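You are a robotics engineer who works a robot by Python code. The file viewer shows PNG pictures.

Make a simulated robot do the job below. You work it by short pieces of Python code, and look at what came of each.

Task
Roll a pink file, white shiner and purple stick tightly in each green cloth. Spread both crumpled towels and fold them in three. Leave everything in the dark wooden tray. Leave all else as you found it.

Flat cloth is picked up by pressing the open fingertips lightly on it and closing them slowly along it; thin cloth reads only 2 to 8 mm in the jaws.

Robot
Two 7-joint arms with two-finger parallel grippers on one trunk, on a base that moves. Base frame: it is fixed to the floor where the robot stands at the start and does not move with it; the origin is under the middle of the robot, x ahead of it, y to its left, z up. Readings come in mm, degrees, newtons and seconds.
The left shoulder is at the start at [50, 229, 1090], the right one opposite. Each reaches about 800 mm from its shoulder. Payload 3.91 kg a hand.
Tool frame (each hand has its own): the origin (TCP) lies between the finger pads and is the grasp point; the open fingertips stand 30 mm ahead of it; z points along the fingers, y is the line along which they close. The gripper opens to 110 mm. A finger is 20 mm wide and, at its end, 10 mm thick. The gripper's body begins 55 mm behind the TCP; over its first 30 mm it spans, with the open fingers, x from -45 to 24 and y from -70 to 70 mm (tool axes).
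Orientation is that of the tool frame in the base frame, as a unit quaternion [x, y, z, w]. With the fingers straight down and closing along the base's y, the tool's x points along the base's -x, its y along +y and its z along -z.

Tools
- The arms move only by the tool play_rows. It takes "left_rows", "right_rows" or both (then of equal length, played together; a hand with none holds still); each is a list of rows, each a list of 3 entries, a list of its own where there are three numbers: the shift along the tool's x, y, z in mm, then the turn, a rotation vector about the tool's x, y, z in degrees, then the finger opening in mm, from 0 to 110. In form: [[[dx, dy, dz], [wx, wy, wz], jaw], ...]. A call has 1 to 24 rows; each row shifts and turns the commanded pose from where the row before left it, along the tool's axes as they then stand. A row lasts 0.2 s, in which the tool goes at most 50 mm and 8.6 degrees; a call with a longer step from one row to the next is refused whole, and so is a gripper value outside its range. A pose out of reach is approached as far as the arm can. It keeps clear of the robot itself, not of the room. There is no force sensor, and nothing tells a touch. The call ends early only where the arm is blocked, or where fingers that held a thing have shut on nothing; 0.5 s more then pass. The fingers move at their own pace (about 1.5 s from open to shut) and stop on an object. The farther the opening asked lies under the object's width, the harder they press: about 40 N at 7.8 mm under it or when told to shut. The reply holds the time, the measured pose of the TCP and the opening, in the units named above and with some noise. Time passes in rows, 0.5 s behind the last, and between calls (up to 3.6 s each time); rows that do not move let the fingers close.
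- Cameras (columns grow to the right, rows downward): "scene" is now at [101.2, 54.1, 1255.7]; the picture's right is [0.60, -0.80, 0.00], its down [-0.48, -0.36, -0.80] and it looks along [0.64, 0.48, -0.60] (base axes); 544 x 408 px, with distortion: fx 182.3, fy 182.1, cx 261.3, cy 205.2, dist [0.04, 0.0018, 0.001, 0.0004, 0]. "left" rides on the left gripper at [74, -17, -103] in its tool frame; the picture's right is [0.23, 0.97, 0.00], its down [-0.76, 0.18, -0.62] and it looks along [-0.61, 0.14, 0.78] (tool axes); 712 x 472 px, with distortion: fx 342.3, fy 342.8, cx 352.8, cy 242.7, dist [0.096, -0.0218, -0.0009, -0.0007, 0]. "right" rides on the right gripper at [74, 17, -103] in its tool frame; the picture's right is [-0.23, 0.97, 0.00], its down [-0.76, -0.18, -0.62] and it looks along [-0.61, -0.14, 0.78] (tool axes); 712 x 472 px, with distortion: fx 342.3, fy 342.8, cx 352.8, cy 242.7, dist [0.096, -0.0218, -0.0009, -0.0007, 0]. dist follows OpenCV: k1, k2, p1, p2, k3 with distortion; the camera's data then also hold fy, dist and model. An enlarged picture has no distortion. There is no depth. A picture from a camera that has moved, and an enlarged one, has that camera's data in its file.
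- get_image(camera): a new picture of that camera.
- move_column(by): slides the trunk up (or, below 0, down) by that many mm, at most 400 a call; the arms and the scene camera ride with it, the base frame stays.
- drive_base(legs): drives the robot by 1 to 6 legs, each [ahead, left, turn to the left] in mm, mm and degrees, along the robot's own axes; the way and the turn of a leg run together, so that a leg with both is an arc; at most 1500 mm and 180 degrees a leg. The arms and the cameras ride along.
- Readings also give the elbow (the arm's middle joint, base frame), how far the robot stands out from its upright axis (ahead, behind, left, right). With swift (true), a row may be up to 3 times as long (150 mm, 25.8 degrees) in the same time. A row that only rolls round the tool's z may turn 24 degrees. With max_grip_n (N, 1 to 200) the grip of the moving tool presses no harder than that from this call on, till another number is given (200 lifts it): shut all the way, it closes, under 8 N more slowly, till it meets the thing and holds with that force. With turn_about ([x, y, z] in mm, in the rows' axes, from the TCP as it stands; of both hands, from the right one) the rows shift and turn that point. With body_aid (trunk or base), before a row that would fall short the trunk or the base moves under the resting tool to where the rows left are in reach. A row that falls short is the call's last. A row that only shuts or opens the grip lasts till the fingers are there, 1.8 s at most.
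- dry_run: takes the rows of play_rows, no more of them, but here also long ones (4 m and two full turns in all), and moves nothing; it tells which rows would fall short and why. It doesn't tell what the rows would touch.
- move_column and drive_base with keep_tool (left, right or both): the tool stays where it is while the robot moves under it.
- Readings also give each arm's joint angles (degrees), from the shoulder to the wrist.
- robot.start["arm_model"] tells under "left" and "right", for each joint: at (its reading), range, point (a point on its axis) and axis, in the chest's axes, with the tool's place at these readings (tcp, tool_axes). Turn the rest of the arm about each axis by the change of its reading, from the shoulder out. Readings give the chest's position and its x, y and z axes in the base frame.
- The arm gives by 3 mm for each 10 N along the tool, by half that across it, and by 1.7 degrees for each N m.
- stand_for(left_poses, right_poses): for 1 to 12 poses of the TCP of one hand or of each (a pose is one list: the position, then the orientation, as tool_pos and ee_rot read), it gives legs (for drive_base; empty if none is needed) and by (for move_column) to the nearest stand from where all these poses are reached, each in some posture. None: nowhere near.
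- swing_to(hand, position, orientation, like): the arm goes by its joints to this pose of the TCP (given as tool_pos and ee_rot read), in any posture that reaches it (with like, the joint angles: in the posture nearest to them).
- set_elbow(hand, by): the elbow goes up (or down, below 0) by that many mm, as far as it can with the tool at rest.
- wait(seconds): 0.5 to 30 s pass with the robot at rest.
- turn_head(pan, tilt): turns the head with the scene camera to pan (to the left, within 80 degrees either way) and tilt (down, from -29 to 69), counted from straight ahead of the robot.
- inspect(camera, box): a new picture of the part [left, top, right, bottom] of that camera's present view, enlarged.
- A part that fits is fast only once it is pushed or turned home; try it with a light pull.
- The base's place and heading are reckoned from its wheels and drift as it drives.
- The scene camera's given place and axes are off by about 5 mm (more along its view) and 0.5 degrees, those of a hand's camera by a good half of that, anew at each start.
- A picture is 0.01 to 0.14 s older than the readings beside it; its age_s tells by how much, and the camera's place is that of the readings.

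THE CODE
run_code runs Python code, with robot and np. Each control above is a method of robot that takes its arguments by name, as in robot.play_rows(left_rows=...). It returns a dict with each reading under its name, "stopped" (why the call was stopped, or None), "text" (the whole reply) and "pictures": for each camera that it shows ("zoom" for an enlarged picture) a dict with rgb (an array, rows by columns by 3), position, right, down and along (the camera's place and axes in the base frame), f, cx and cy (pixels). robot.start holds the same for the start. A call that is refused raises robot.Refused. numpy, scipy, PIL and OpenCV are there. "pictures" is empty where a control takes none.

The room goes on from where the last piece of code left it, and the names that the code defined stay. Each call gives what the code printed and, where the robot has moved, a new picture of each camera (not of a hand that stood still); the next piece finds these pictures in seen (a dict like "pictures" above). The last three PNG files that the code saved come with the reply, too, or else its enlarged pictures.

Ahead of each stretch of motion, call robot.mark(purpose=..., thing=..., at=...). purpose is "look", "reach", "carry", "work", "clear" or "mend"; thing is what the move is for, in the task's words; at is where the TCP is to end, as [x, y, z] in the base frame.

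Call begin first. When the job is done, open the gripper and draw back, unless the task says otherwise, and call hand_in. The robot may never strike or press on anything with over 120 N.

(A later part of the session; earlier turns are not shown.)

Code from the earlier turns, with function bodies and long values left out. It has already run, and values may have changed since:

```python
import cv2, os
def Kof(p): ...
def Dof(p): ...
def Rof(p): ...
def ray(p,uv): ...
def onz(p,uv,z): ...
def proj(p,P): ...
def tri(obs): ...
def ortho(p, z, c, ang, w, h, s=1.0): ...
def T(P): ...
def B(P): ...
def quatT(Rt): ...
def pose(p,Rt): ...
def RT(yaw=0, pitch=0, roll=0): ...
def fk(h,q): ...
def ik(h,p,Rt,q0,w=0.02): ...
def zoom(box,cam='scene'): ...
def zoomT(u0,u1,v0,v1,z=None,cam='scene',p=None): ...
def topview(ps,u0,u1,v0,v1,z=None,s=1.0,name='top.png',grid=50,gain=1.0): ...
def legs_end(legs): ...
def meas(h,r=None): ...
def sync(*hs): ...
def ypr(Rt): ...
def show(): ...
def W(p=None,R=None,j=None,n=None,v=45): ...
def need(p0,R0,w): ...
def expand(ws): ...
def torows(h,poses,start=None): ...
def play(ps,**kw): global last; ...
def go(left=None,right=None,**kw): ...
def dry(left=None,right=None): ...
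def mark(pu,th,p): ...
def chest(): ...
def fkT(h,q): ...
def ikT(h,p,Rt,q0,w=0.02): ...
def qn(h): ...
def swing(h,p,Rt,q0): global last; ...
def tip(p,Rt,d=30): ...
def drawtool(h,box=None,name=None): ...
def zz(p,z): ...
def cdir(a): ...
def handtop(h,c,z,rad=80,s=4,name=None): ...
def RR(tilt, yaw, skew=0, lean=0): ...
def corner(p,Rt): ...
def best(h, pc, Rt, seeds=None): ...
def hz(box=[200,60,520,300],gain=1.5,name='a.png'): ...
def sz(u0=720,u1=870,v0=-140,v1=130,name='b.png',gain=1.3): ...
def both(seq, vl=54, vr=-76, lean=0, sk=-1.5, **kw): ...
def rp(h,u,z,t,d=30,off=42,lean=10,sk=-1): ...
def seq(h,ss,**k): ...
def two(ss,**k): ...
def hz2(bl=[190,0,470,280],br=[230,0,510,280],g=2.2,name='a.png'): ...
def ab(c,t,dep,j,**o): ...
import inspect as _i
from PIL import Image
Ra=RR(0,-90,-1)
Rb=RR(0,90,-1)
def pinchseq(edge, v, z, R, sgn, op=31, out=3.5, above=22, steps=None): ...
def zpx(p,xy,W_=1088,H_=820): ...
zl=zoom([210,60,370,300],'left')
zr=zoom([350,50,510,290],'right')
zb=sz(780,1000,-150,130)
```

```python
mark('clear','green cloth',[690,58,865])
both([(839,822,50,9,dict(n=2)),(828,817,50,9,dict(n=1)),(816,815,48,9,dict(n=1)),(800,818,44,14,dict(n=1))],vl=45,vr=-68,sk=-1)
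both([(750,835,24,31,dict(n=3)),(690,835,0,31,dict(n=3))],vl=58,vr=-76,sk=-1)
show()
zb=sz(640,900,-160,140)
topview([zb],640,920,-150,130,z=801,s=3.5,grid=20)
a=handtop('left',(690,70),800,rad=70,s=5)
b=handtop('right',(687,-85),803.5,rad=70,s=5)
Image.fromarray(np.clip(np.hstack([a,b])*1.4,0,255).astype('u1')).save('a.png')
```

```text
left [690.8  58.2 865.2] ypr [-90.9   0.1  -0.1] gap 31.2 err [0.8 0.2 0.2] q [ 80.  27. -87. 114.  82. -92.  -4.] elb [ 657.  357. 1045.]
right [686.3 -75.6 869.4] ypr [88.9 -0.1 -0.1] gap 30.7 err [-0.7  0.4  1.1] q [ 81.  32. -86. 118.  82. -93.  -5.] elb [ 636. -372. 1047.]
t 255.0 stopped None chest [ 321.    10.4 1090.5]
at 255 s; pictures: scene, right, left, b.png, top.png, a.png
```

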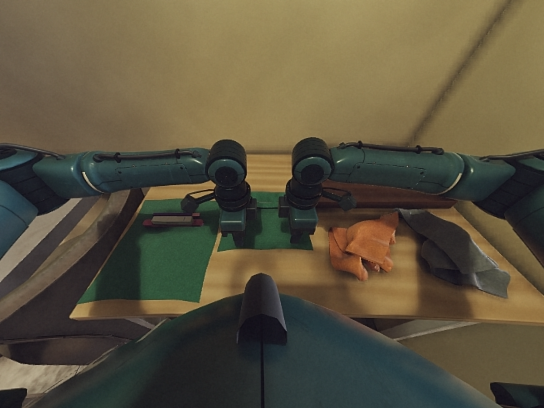

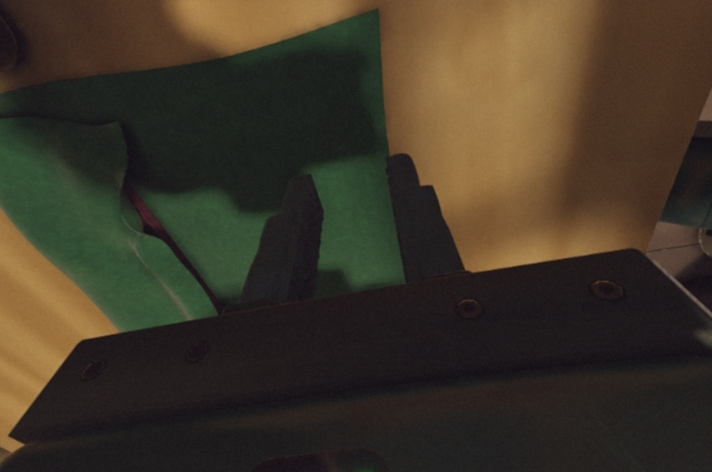

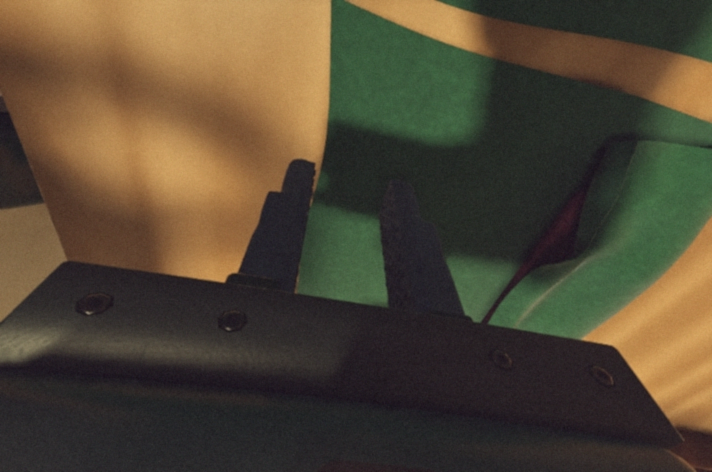

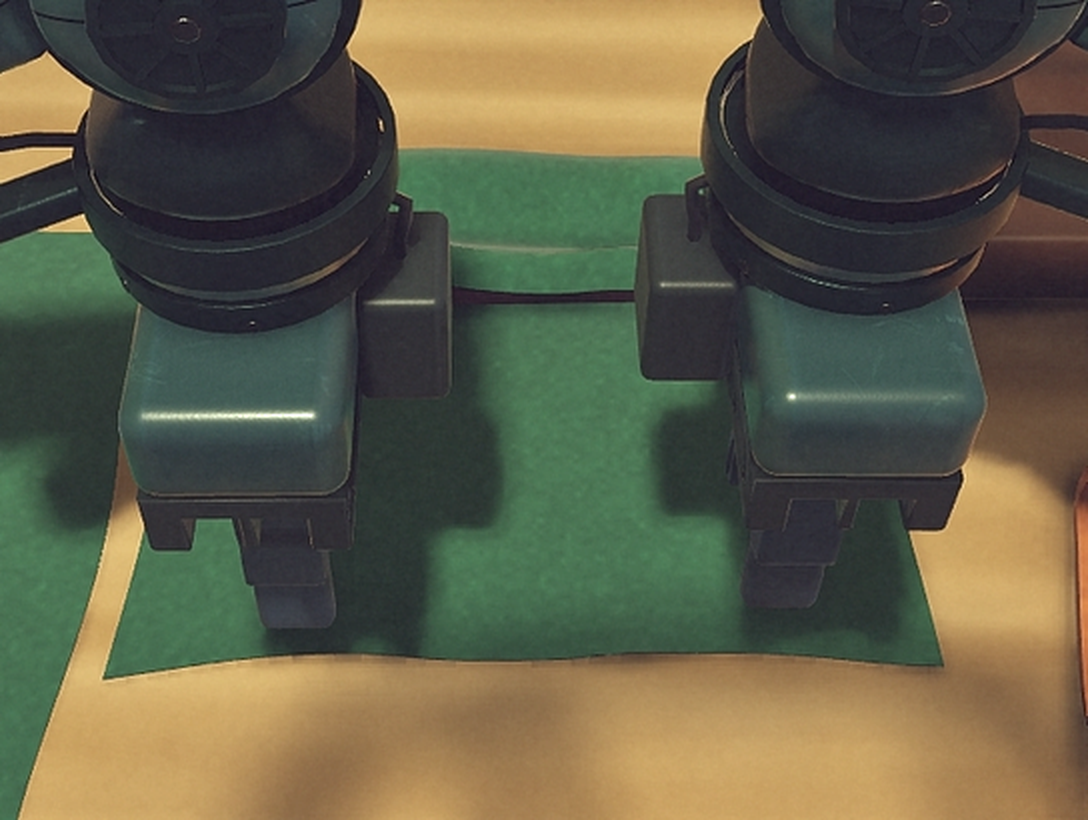

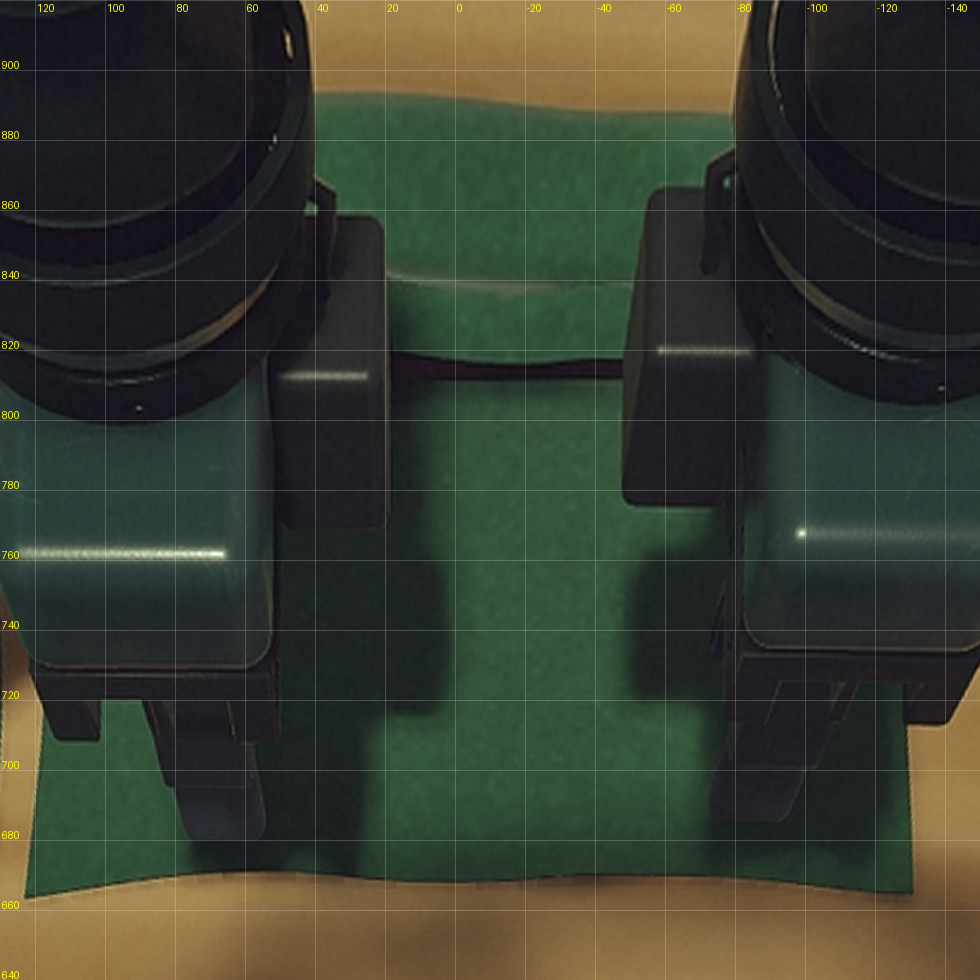

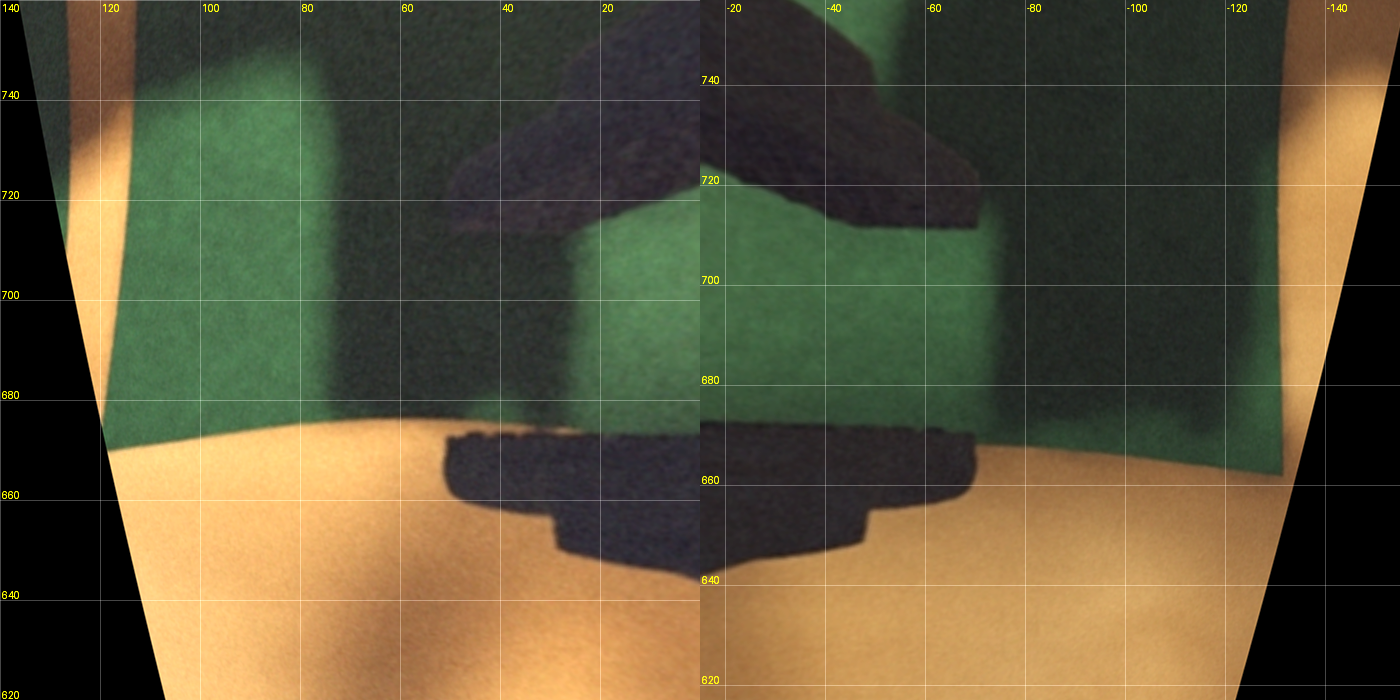

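```python
zl=zoom([440,100,712,372],'left');zr=zoom([0,80,272,352],'right')
Image.fromarray((255*np.clip(np.hstack([cv2.resize(zl['rgb'],(800,800)),cv2.resize(zr['rgb'],(800,800))])/255*2.6,0,1)**0.75).astype('u1')).save('a.png')
pl=robot.get_image(camera='left')['pictures']['left']; pr=robot.get_image(camera='right')['pictures']['right']
ims=[]
for z in (805,815):
    a=np.array(topview([pl],780,900,-10,130,z=z,s=5,name=None,grid=20,gain=2));b=np.array(topview([pr],777,897,-150,-10,z=z+3.3,s=5,name=None,grid=20,gain=2))
    ims.append(np.hstack([a,b]))
Image.fromarray(np.vstack(ims)).save('top.png')
```

```text
at 255 s; pictures: a.png, top.png
```

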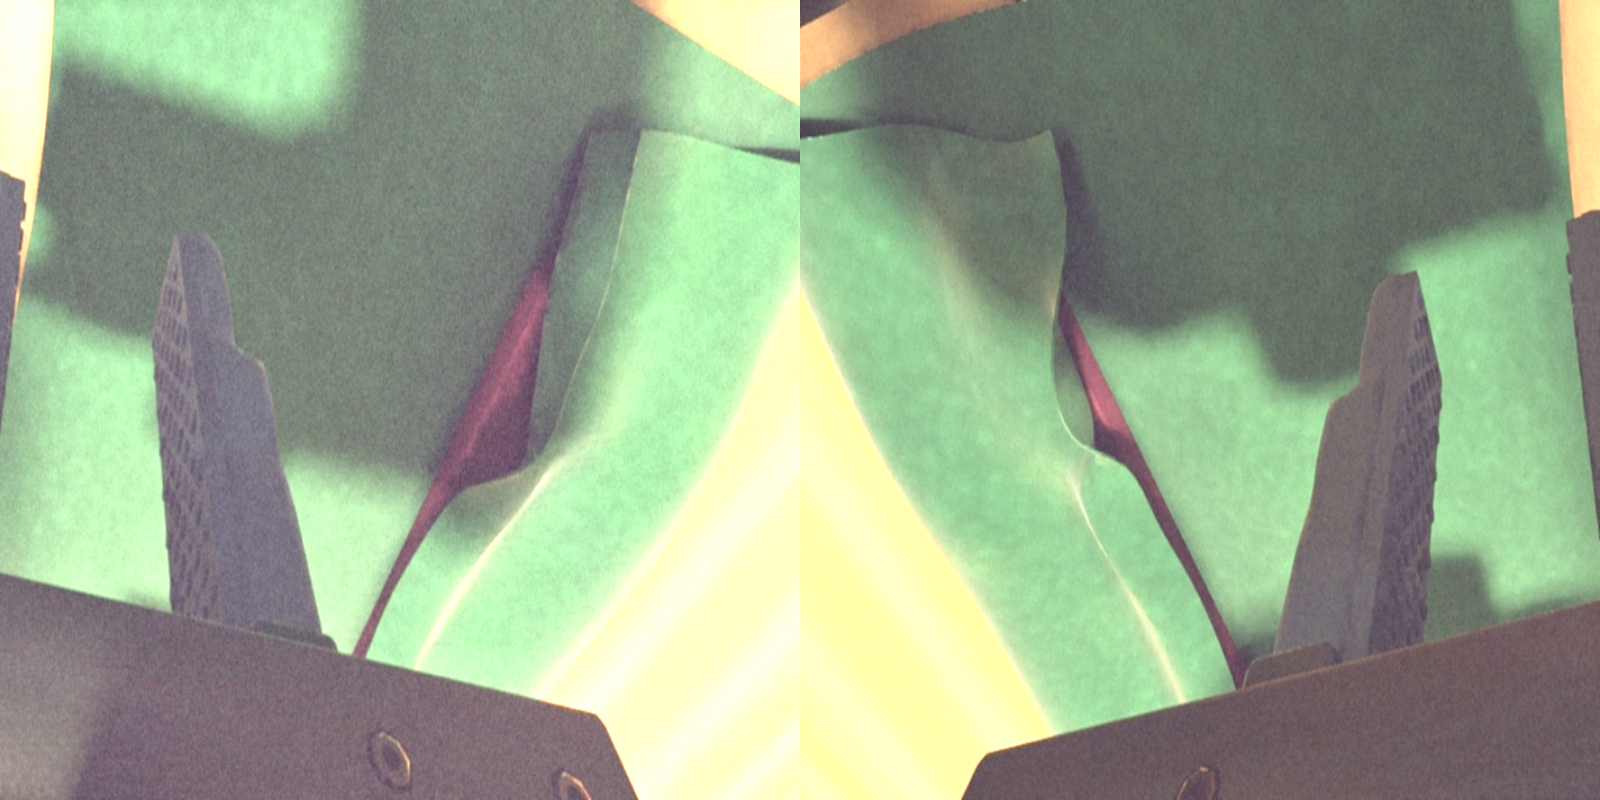

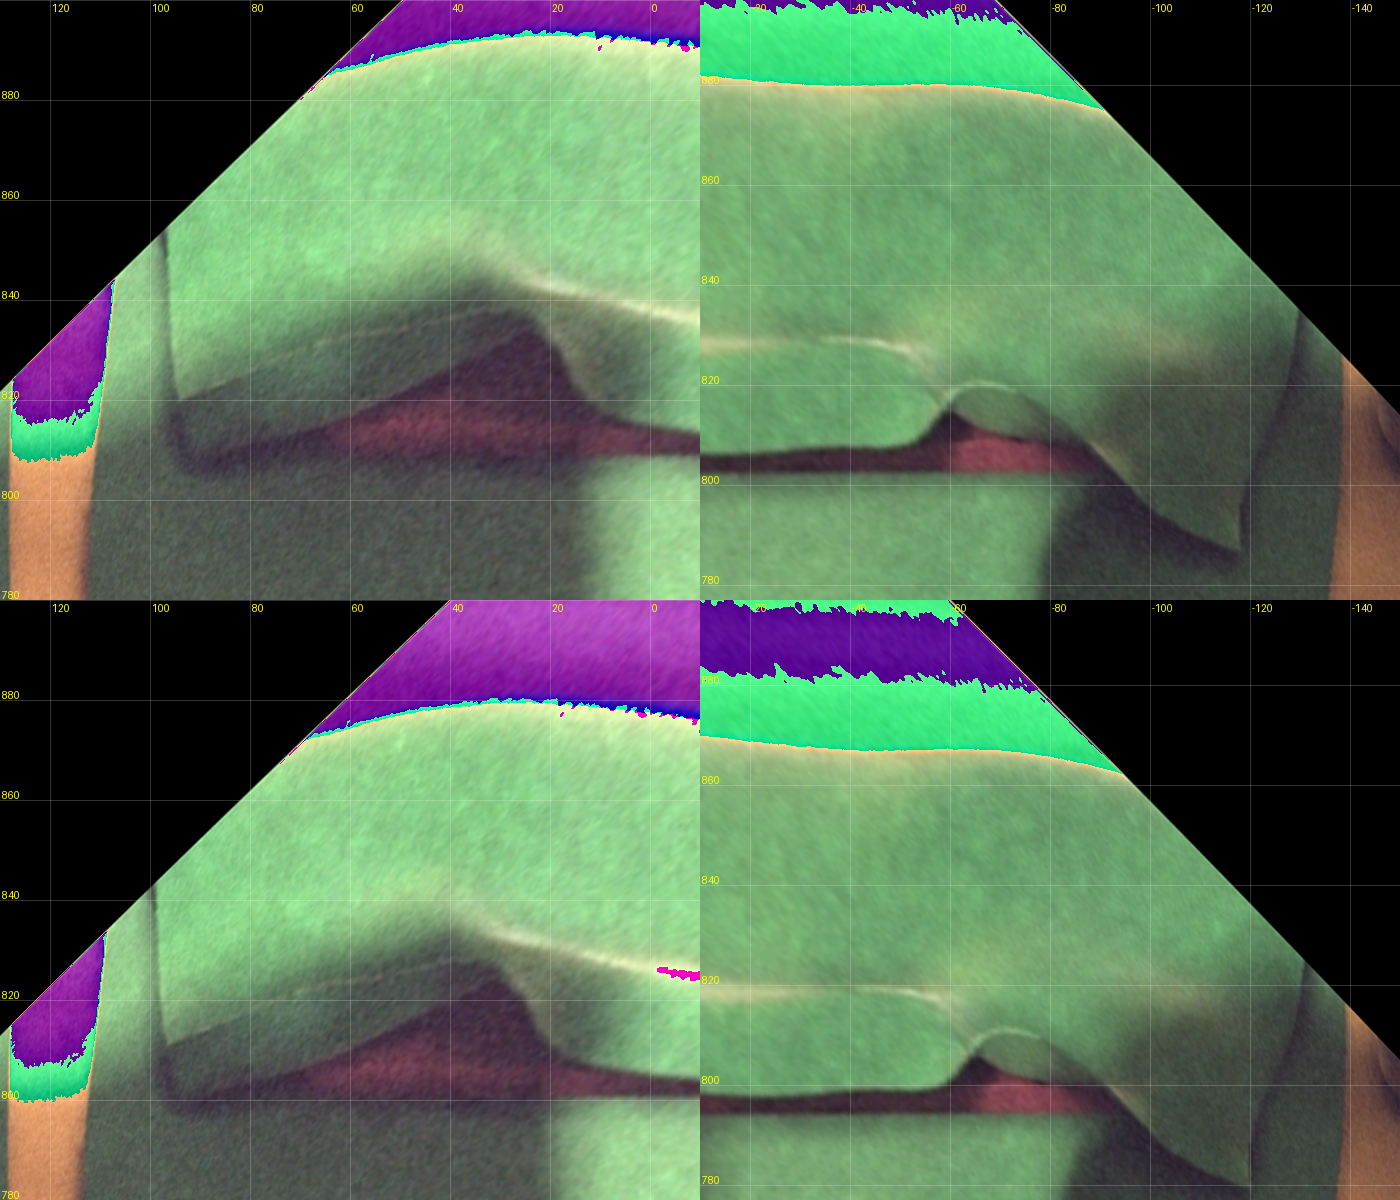

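```python
DR=np.array([-7.0,0,3.3])
mark('reach','green cloth',[688,62,828])
l=pinchseq(676,62,798.2,Ra,-1,above=14);r=pinchseq(668,-76,801.3,Rb,-1,above=14)
l[0]['n']=r[0]['n']=1
go(l,r,max_grip_n=16)
show()
hz2([230,60,470,300],[230,60,470,300],2.0)
```

```text
left [701.9  61.9 829.5] ypr [-90.9   0.1   0.1] gap 1.6 err [ 1.2 -0.1  1.3] q [ 77.  27. -89. 111.  78. -89.  -7.] elb [ 653.  358. 1027.]
right [692.1 -75.6 832.6] ypr [88.9 -0.   0. ] gap 0.0 err [-0.7  0.4  1.3] q [ 77.  32. -89. 115.  78. -90.  -7.] elb [ 633. -371. 1029.]
t 257.4 stopped None chest [ 320.9   10.4 1090.5]
at 257 s; pictures: scene, right, left, a.png
```

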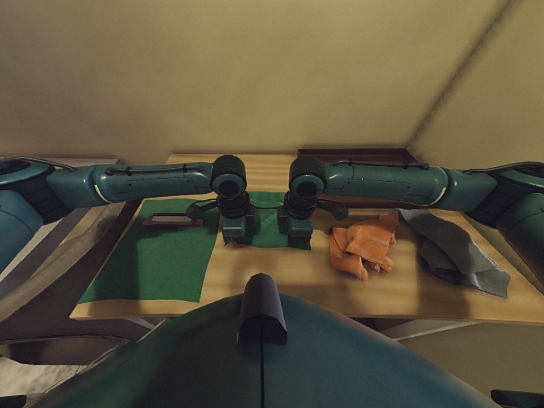

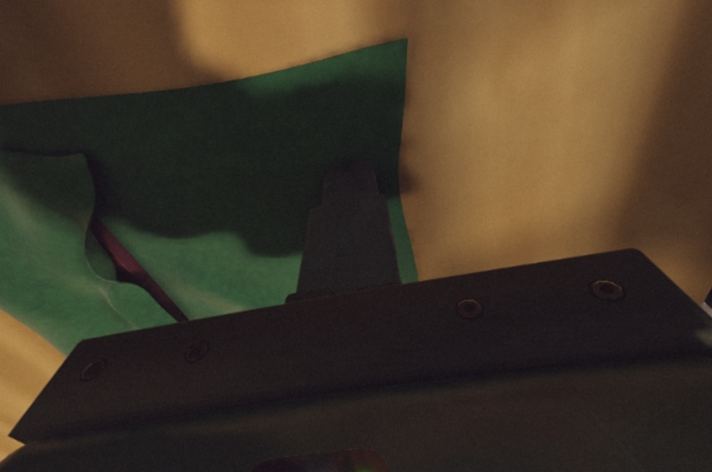

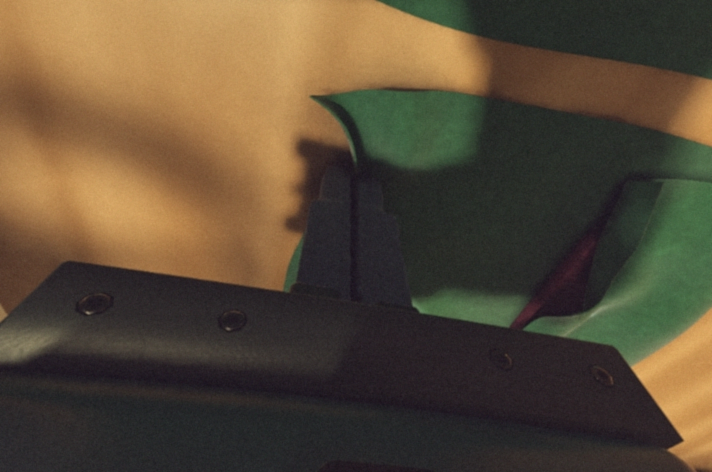

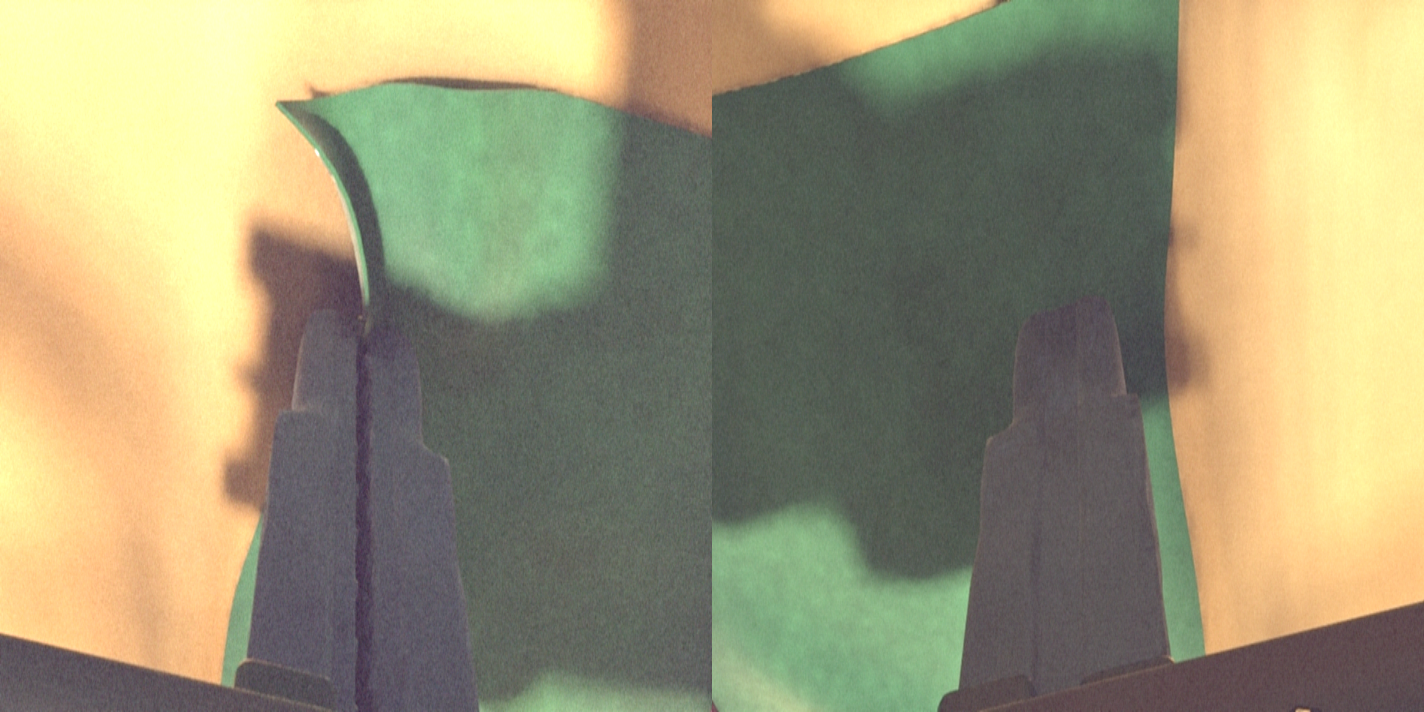

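```python
b=handtop('right',(690,-85),803.5,rad=60,s=6,name='a.png')
```

```text
at 257 s; pictures: a.png
```

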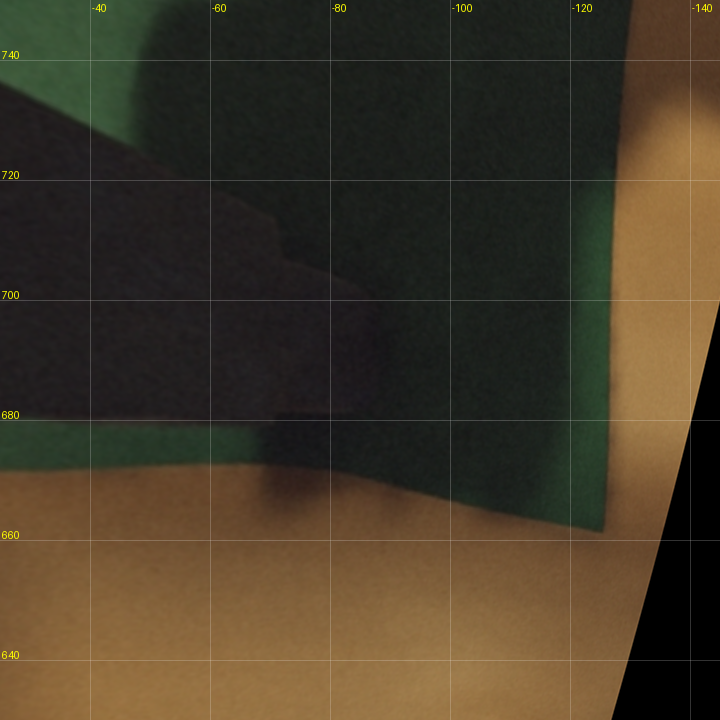

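```python
Rb2=RR(2,90,-1)
mark('mend','green cloth',[695,-76,831])
r=pinchseq(671,-76,800.7,Rb2,-1,op=34,out=4,above=7)
r=[W(tip([692,-76,807],Rb),Rb,0,n=1)]+r;r[1]['n']=3
go(right=r,max_grip_n=16)
show()
hz2([230,60,470,300],[230,60,470,300],2.0)
```

```text
left [701.8  61.7 829.5] ypr [-90.9   0.1   0.1] gap 1.6 err [ 1.1 -0.3  1.3] q [ 78.  27. -90. 111.  78. -88.  -6.] elb [ 654.  359. 1030.]
right [697.4 -75.1 834.6] ypr [89.1  0.3 -2. ] gap 1.8 err [0.3 0.9 3.9] q [ 78.  32. -90. 116.  76. -88.  -6.] elb [ 633. -372. 1034.]
t 261.0 stopped None chest [ 320.7   10.4 1090.1]
at 261 s; pictures: scene, right, a.png
```

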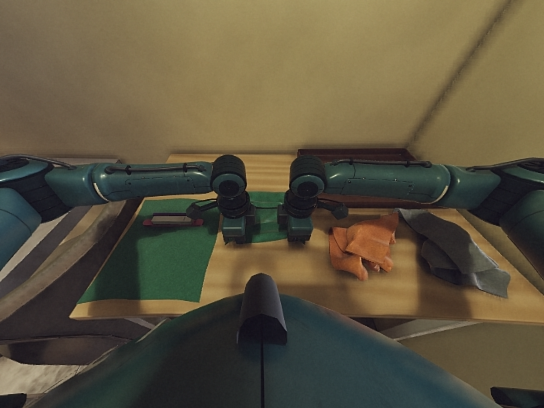

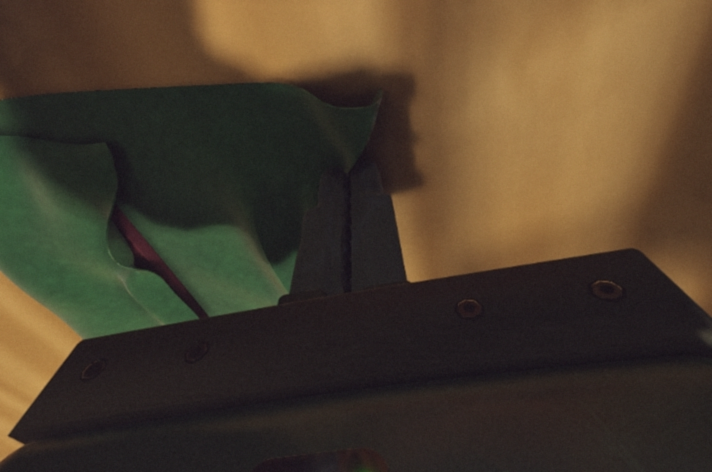

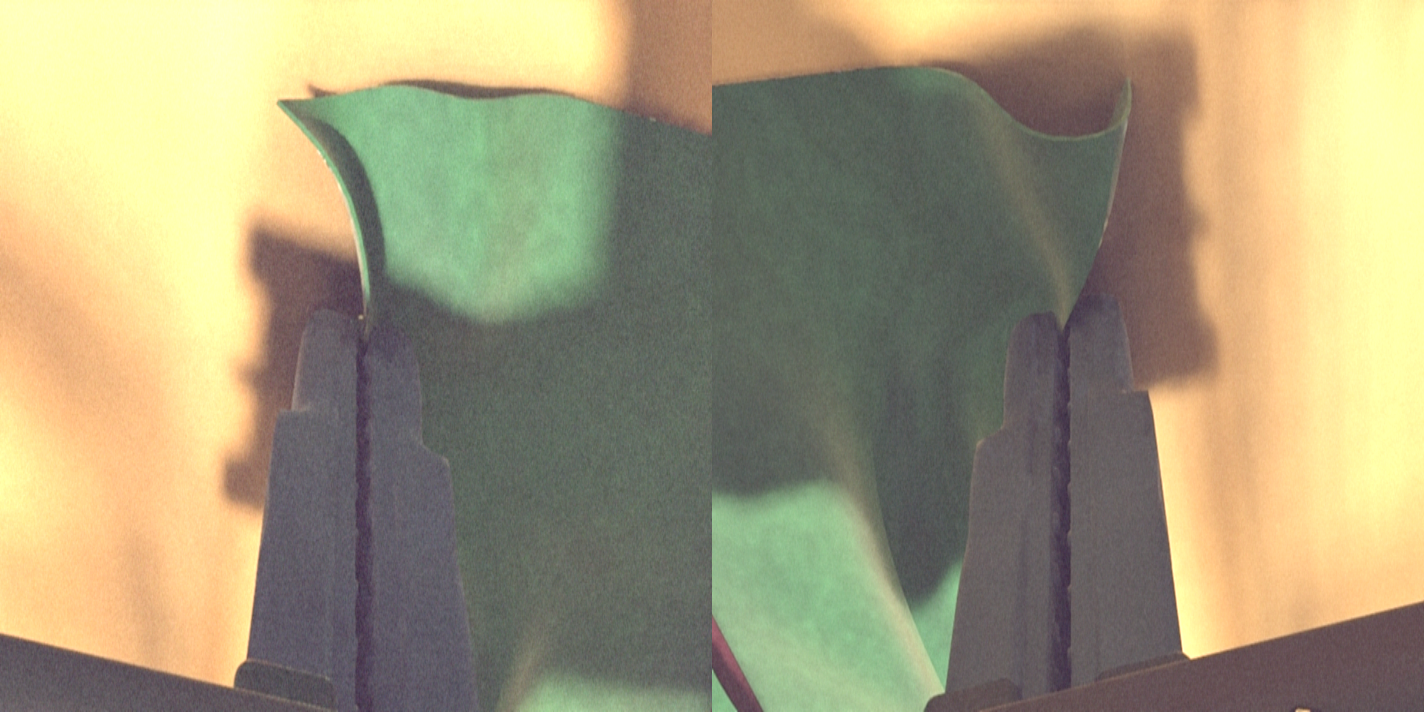

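```python
mark('work','green cloth',[812,62,940])
both([(704,812,0,0,dict(n=1)),(715,838,0,0,dict(n=1)),(740,872,0,0,dict(n=2)),(775,897,0,0,dict(n=2)),(810,908,0,0,dict(n=2))],vl=62,vr=-76,sk=-1)
show()
hz2([200,0,520,320],[200,0,520,320],2.2)
zb=sz(720,960,-160,140)
```

```text
left [811.3  62.  938.8] ypr [-90.9  -0.1   0.1] gap 1.6 err [ 1.3 -0.   0.8] q [ 90.  20. -82.  86.  89. -98. -25.] elb [ 672.  325. 1091.]
right [802.8 -75.8 942.1] ypr [89.1 -0.4 -0.1] gap 1.8 err [-0.2  0.2  0.8] q [ 89.  25. -81.  90.  89. -99. -25.] elb [ 657. -334. 1087.]
t 263.0 stopped None chest [ 321.    10.4 1089.1]
at 263 s; pictures: scene, right, left, a.png, b.png
```

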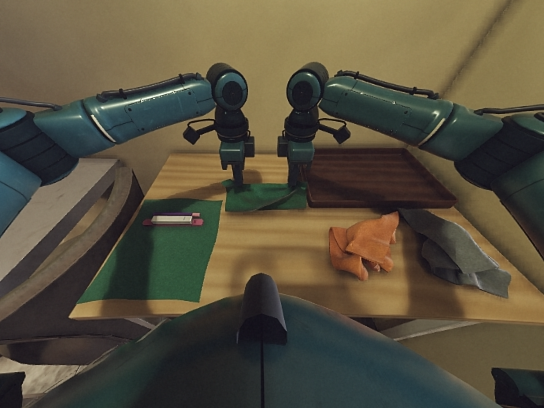

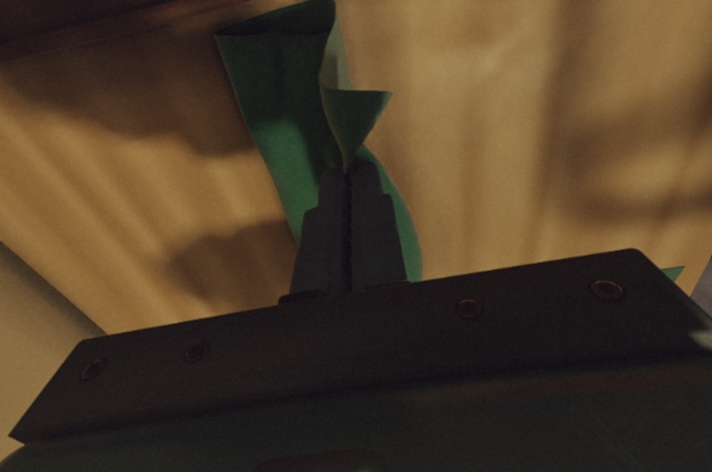

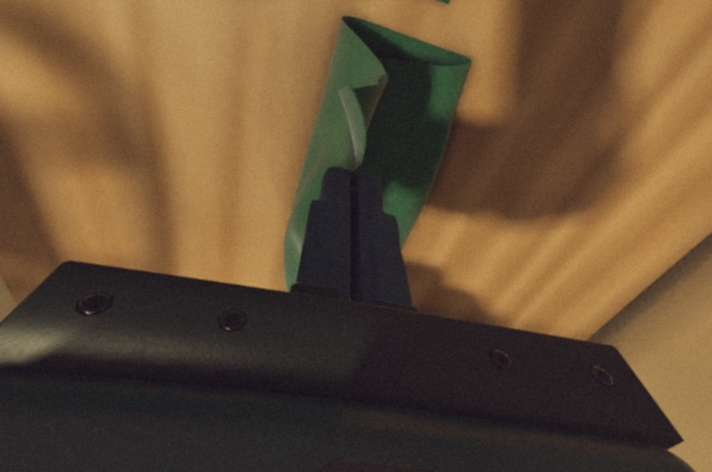

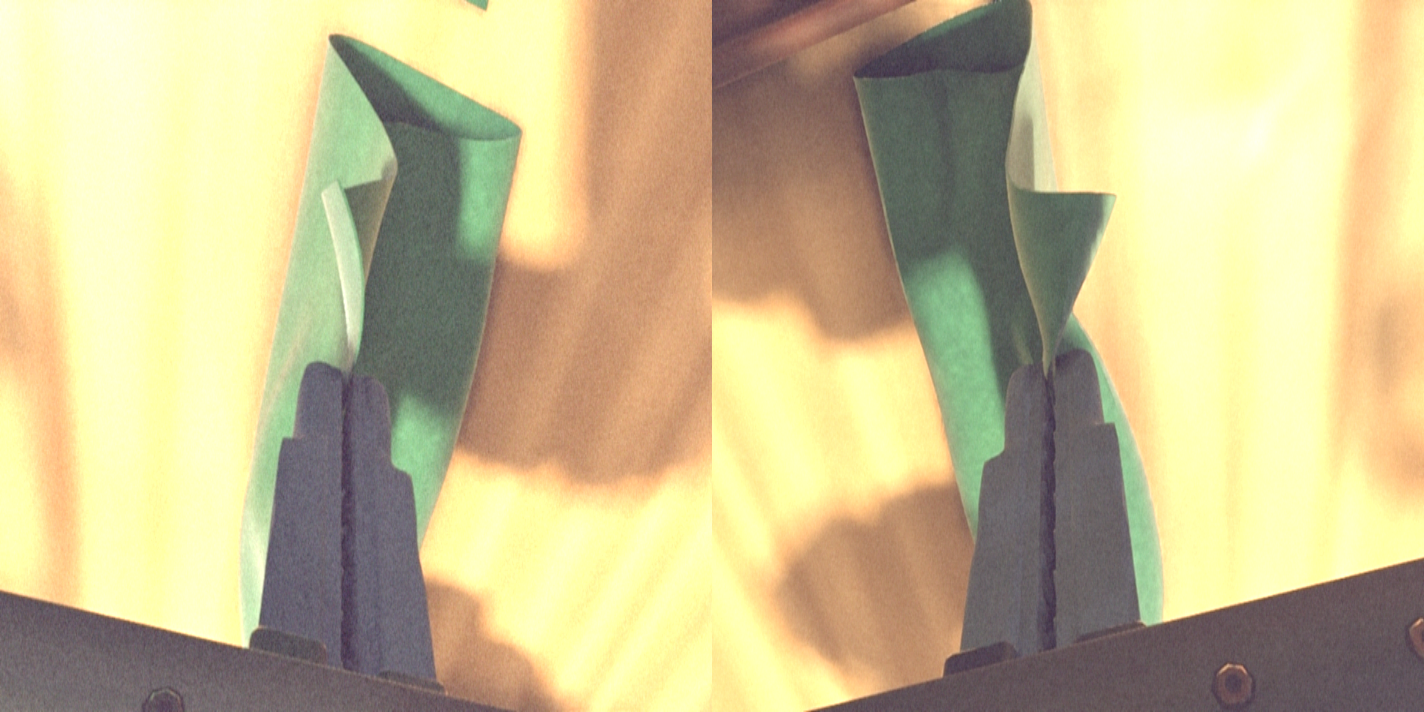

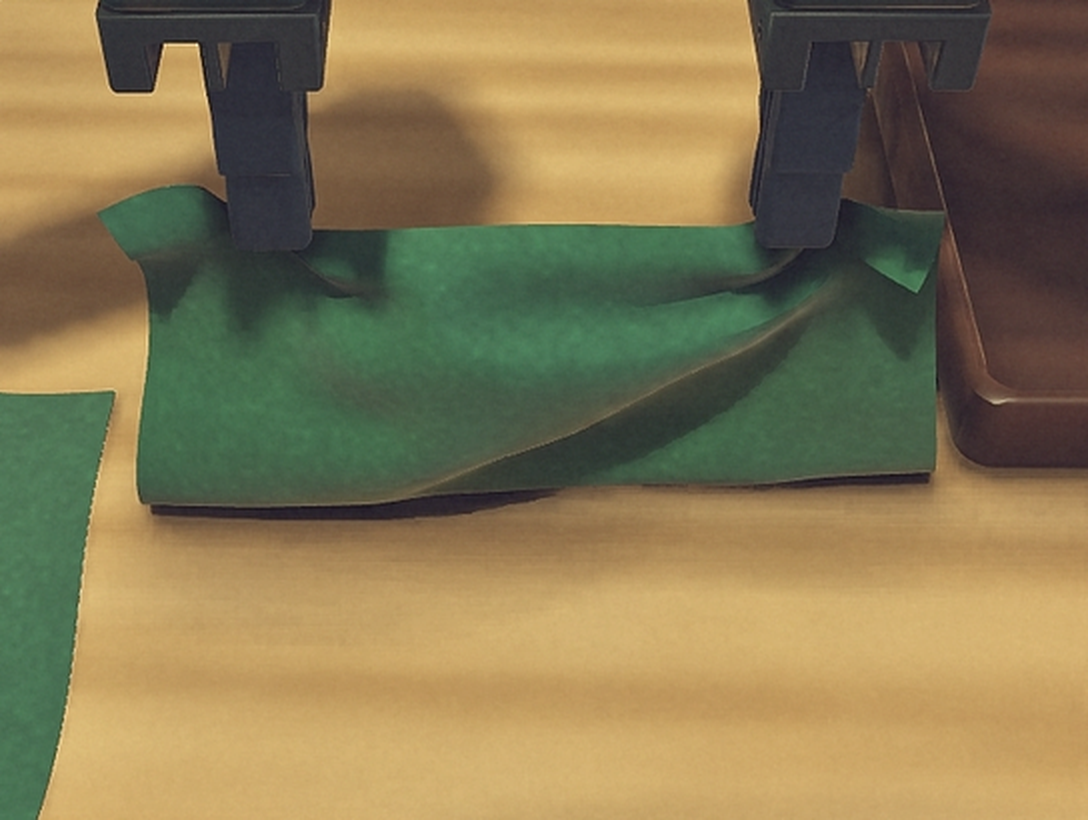

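```python
def zT(p,xy,z): return T(onz(p,zpx(p,xy),z)).round(1)
for xy in [(150,503),(380,503),(600,485),(930,470)]: print(xy,zT(zb,xy,806))
def htop(u0,u1,v0,v1,z,s=4,gain=1.8,name='top.png'):
    pl=robot.get_image(camera='left')['pictures']['left']; pr=robot.get_image(camera='right')['pictures']['right'];vm=(v0+v1)/2
    a=np.array(topview([pl],u0,u1,vm,v1,z=z,s=s,name=None,grid=20,gain=float(gain)));b=np.array(topview([pr],u0,u1,v0,vm,z=z+3.3,s=s,name=None,grid=20,gain=float(gain)))
    Image.fromarray(np.hstack([a,b])).save(name)
htop(760,920,-160,150,805)
```

```text
(150, 503) [796.  112.5 806. ]
(380, 503) [795.1  40.2 806. ]
(600, 485) [801.7 -29.3 806. ]
(930, 470) [ 806.7 -135.   806. ]
at 263 s; pictures: top.png
```

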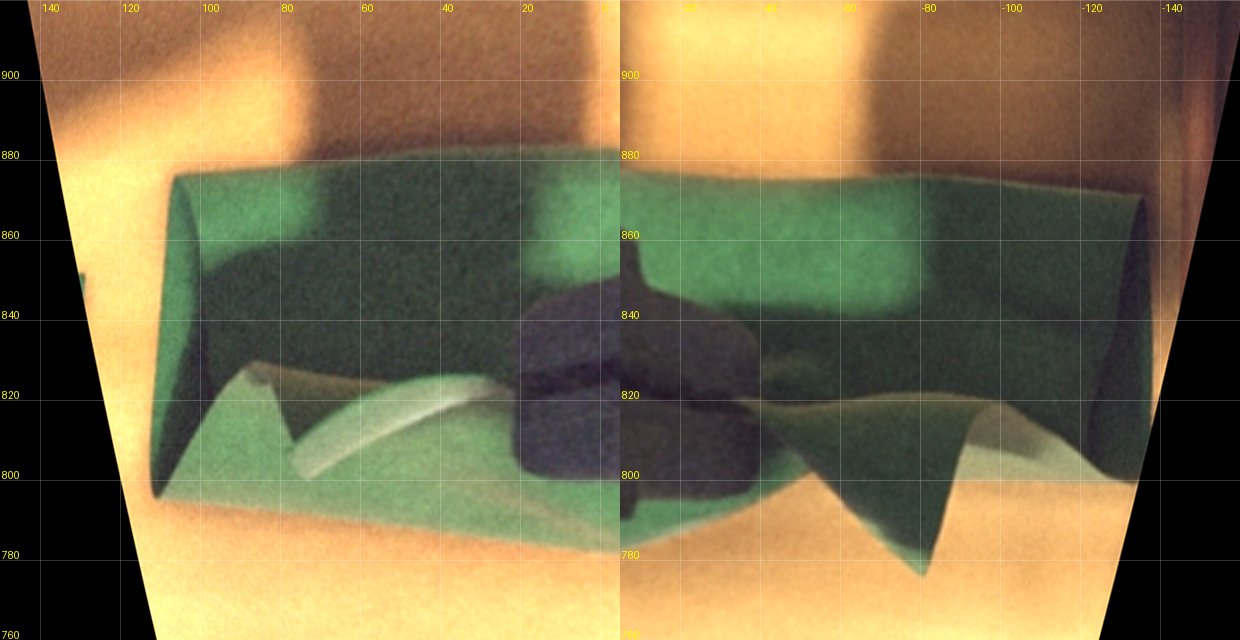

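```python
def both2(ss,vl=62,vr=-76,sk=-1,lean=0,**kw):
    # ss: ((uL,zL),(uR,zR),tilt,jaw,n) both in the left arm's frame
    l=[];r_=[]
    for (a,b,t,j,n) in ss:
        A=RR(t,-90,sk,lean);Bq=RR(t,90,sk,lean)
        l.append(W(tip([a[0],vl,a[1]],A),A,j,n=n));r_.append(W(tip(np.array([b[0],vr,b[1]])+DR,Bq),Bq,j,n=n))
    return go(l,r_,**kw)
mark('work','green cloth',[826,62,975])
both2([((816,930),(816,920),0,0,2),((824,945),(824,933),0,0,2)])
show()
hz2([200,0,520,320],[200,0,520,320],2.2)
zb=sz(720,960,-160,140)
htop(760,920,-160,150,805)
```

```text
left [825.4  62.5 975.4] ypr [-90.9  -0.1   0.1] gap 1.6 err [1.4 0.5 0.4] q [  93.   19.  -81.   81.   91. -100.  -28.] elb [ 674.  317. 1111.]
right [816.8 -75.5 967. ] ypr [89.1 -0.1 -0.2] gap 1.8 err [-0.2  0.5  0.7] q [  91.   23.  -80.   86.   90. -101.  -27.] elb [ 661. -326. 1103.]
t 264.7 stopped None chest [ 321.1   10.2 1093.6]
at 265 s; pictures: scene, right, left, a.png, b.png, top.png
```

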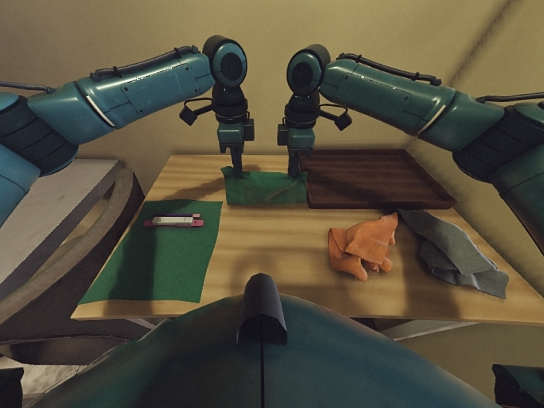

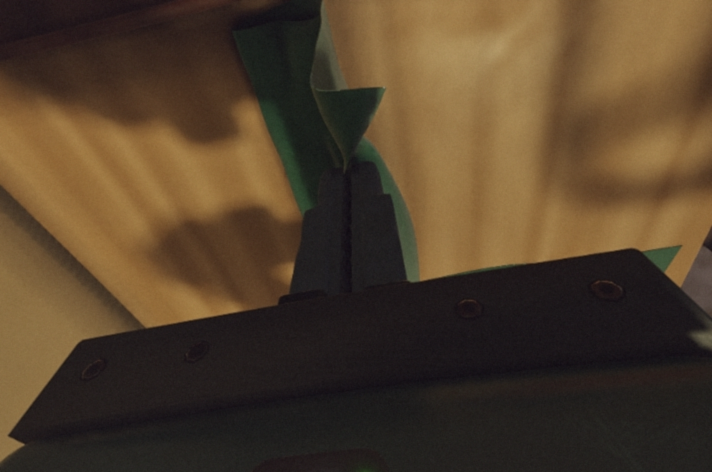

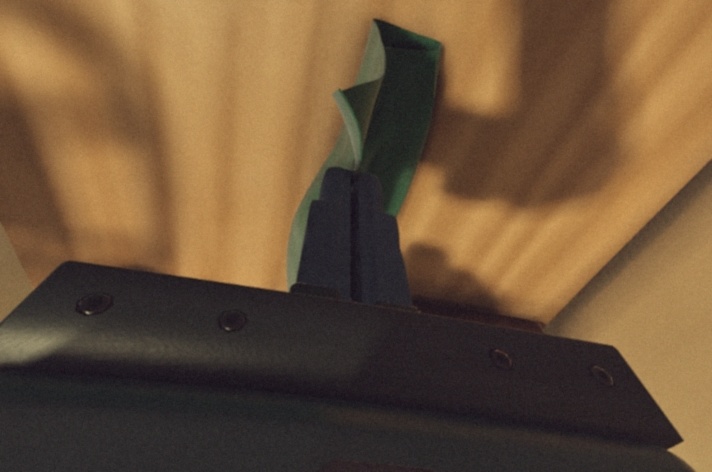

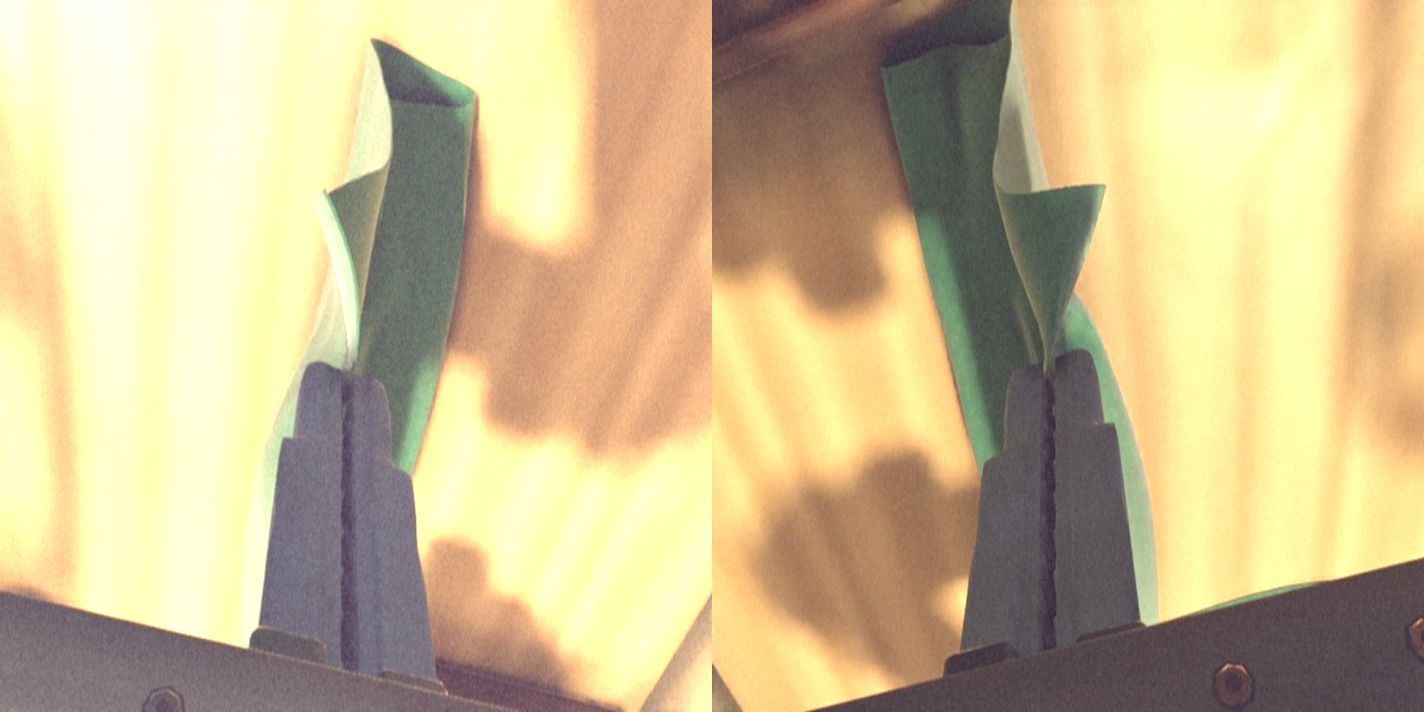

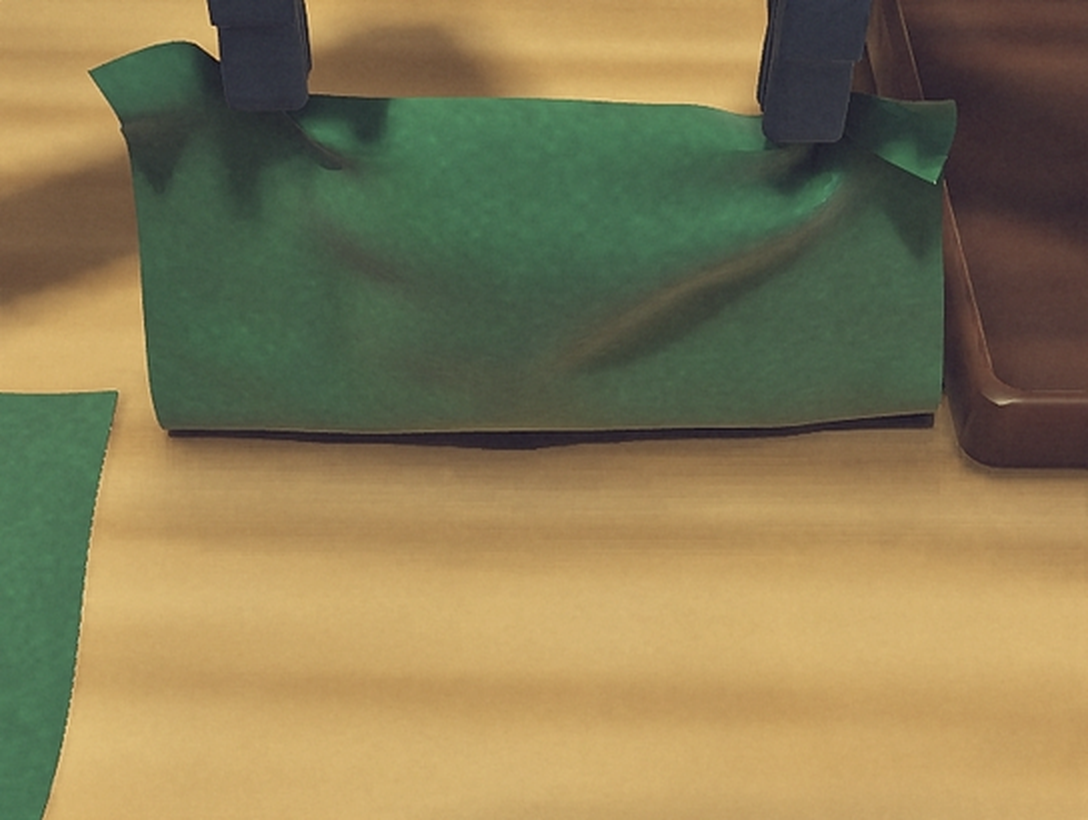

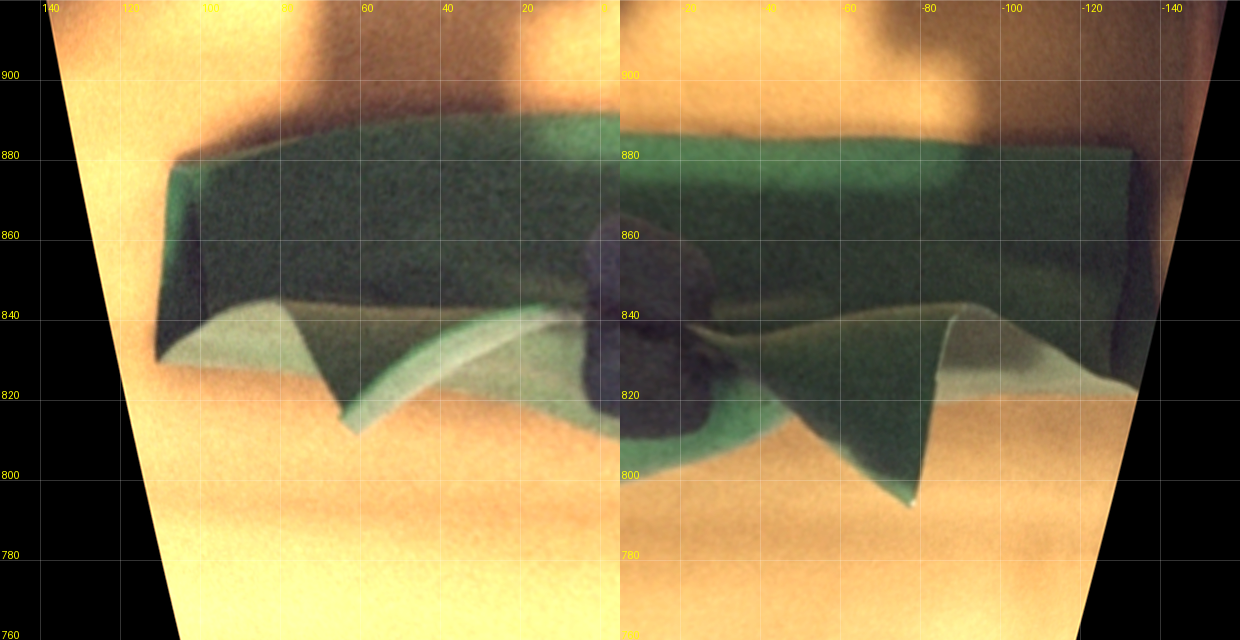

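```python
mark('mend','green cloth',[688,62,832])
both2([((795,930),(797,919),0,0,1),((755,906),(760,898),0,0,2),((718,866),(727,861),0,0,2),((696,828),(707,826),0,0,1),((688,802),(699,802),0,0,2)])
Rc=RR(0,90,-1)
go(right=[W(j=14,n=2),W(tip([676,-76,806],Rc),Rc,14,n=1),W(tip([668,-76,816],Rc),Rc,20,n=1),W(tip([700,-74,845],Rc),Rc,34,n=1),W(tip([790,-45,850],Rc),Rc,34,n=3)])
show()
zb=sz(660,920,-160,140)
htop(740,920,-160,150,805)
```

```text
left [689.2  62.5 832.7] ypr [-90.9   0.1   0.1] gap 1.6 err [1.2 0.5 0.7] q [ 78.  28. -90. 114.  78. -89.  -4.] elb [ 653.  361. 1031.]
right [789.7 -45.2 881. ] ypr [89.1 -0.2  0. ] gap 34.3 err [-0.3 -0.2  1. ] q [ 84.  21. -85.  91.  84. -93. -21.] elb [ 662. -317. 1059.]
t 269.4 stopped None chest [ 320.9   10.3 1091. ]
at 269 s; pictures: scene, right, left, b.png, top.png
```

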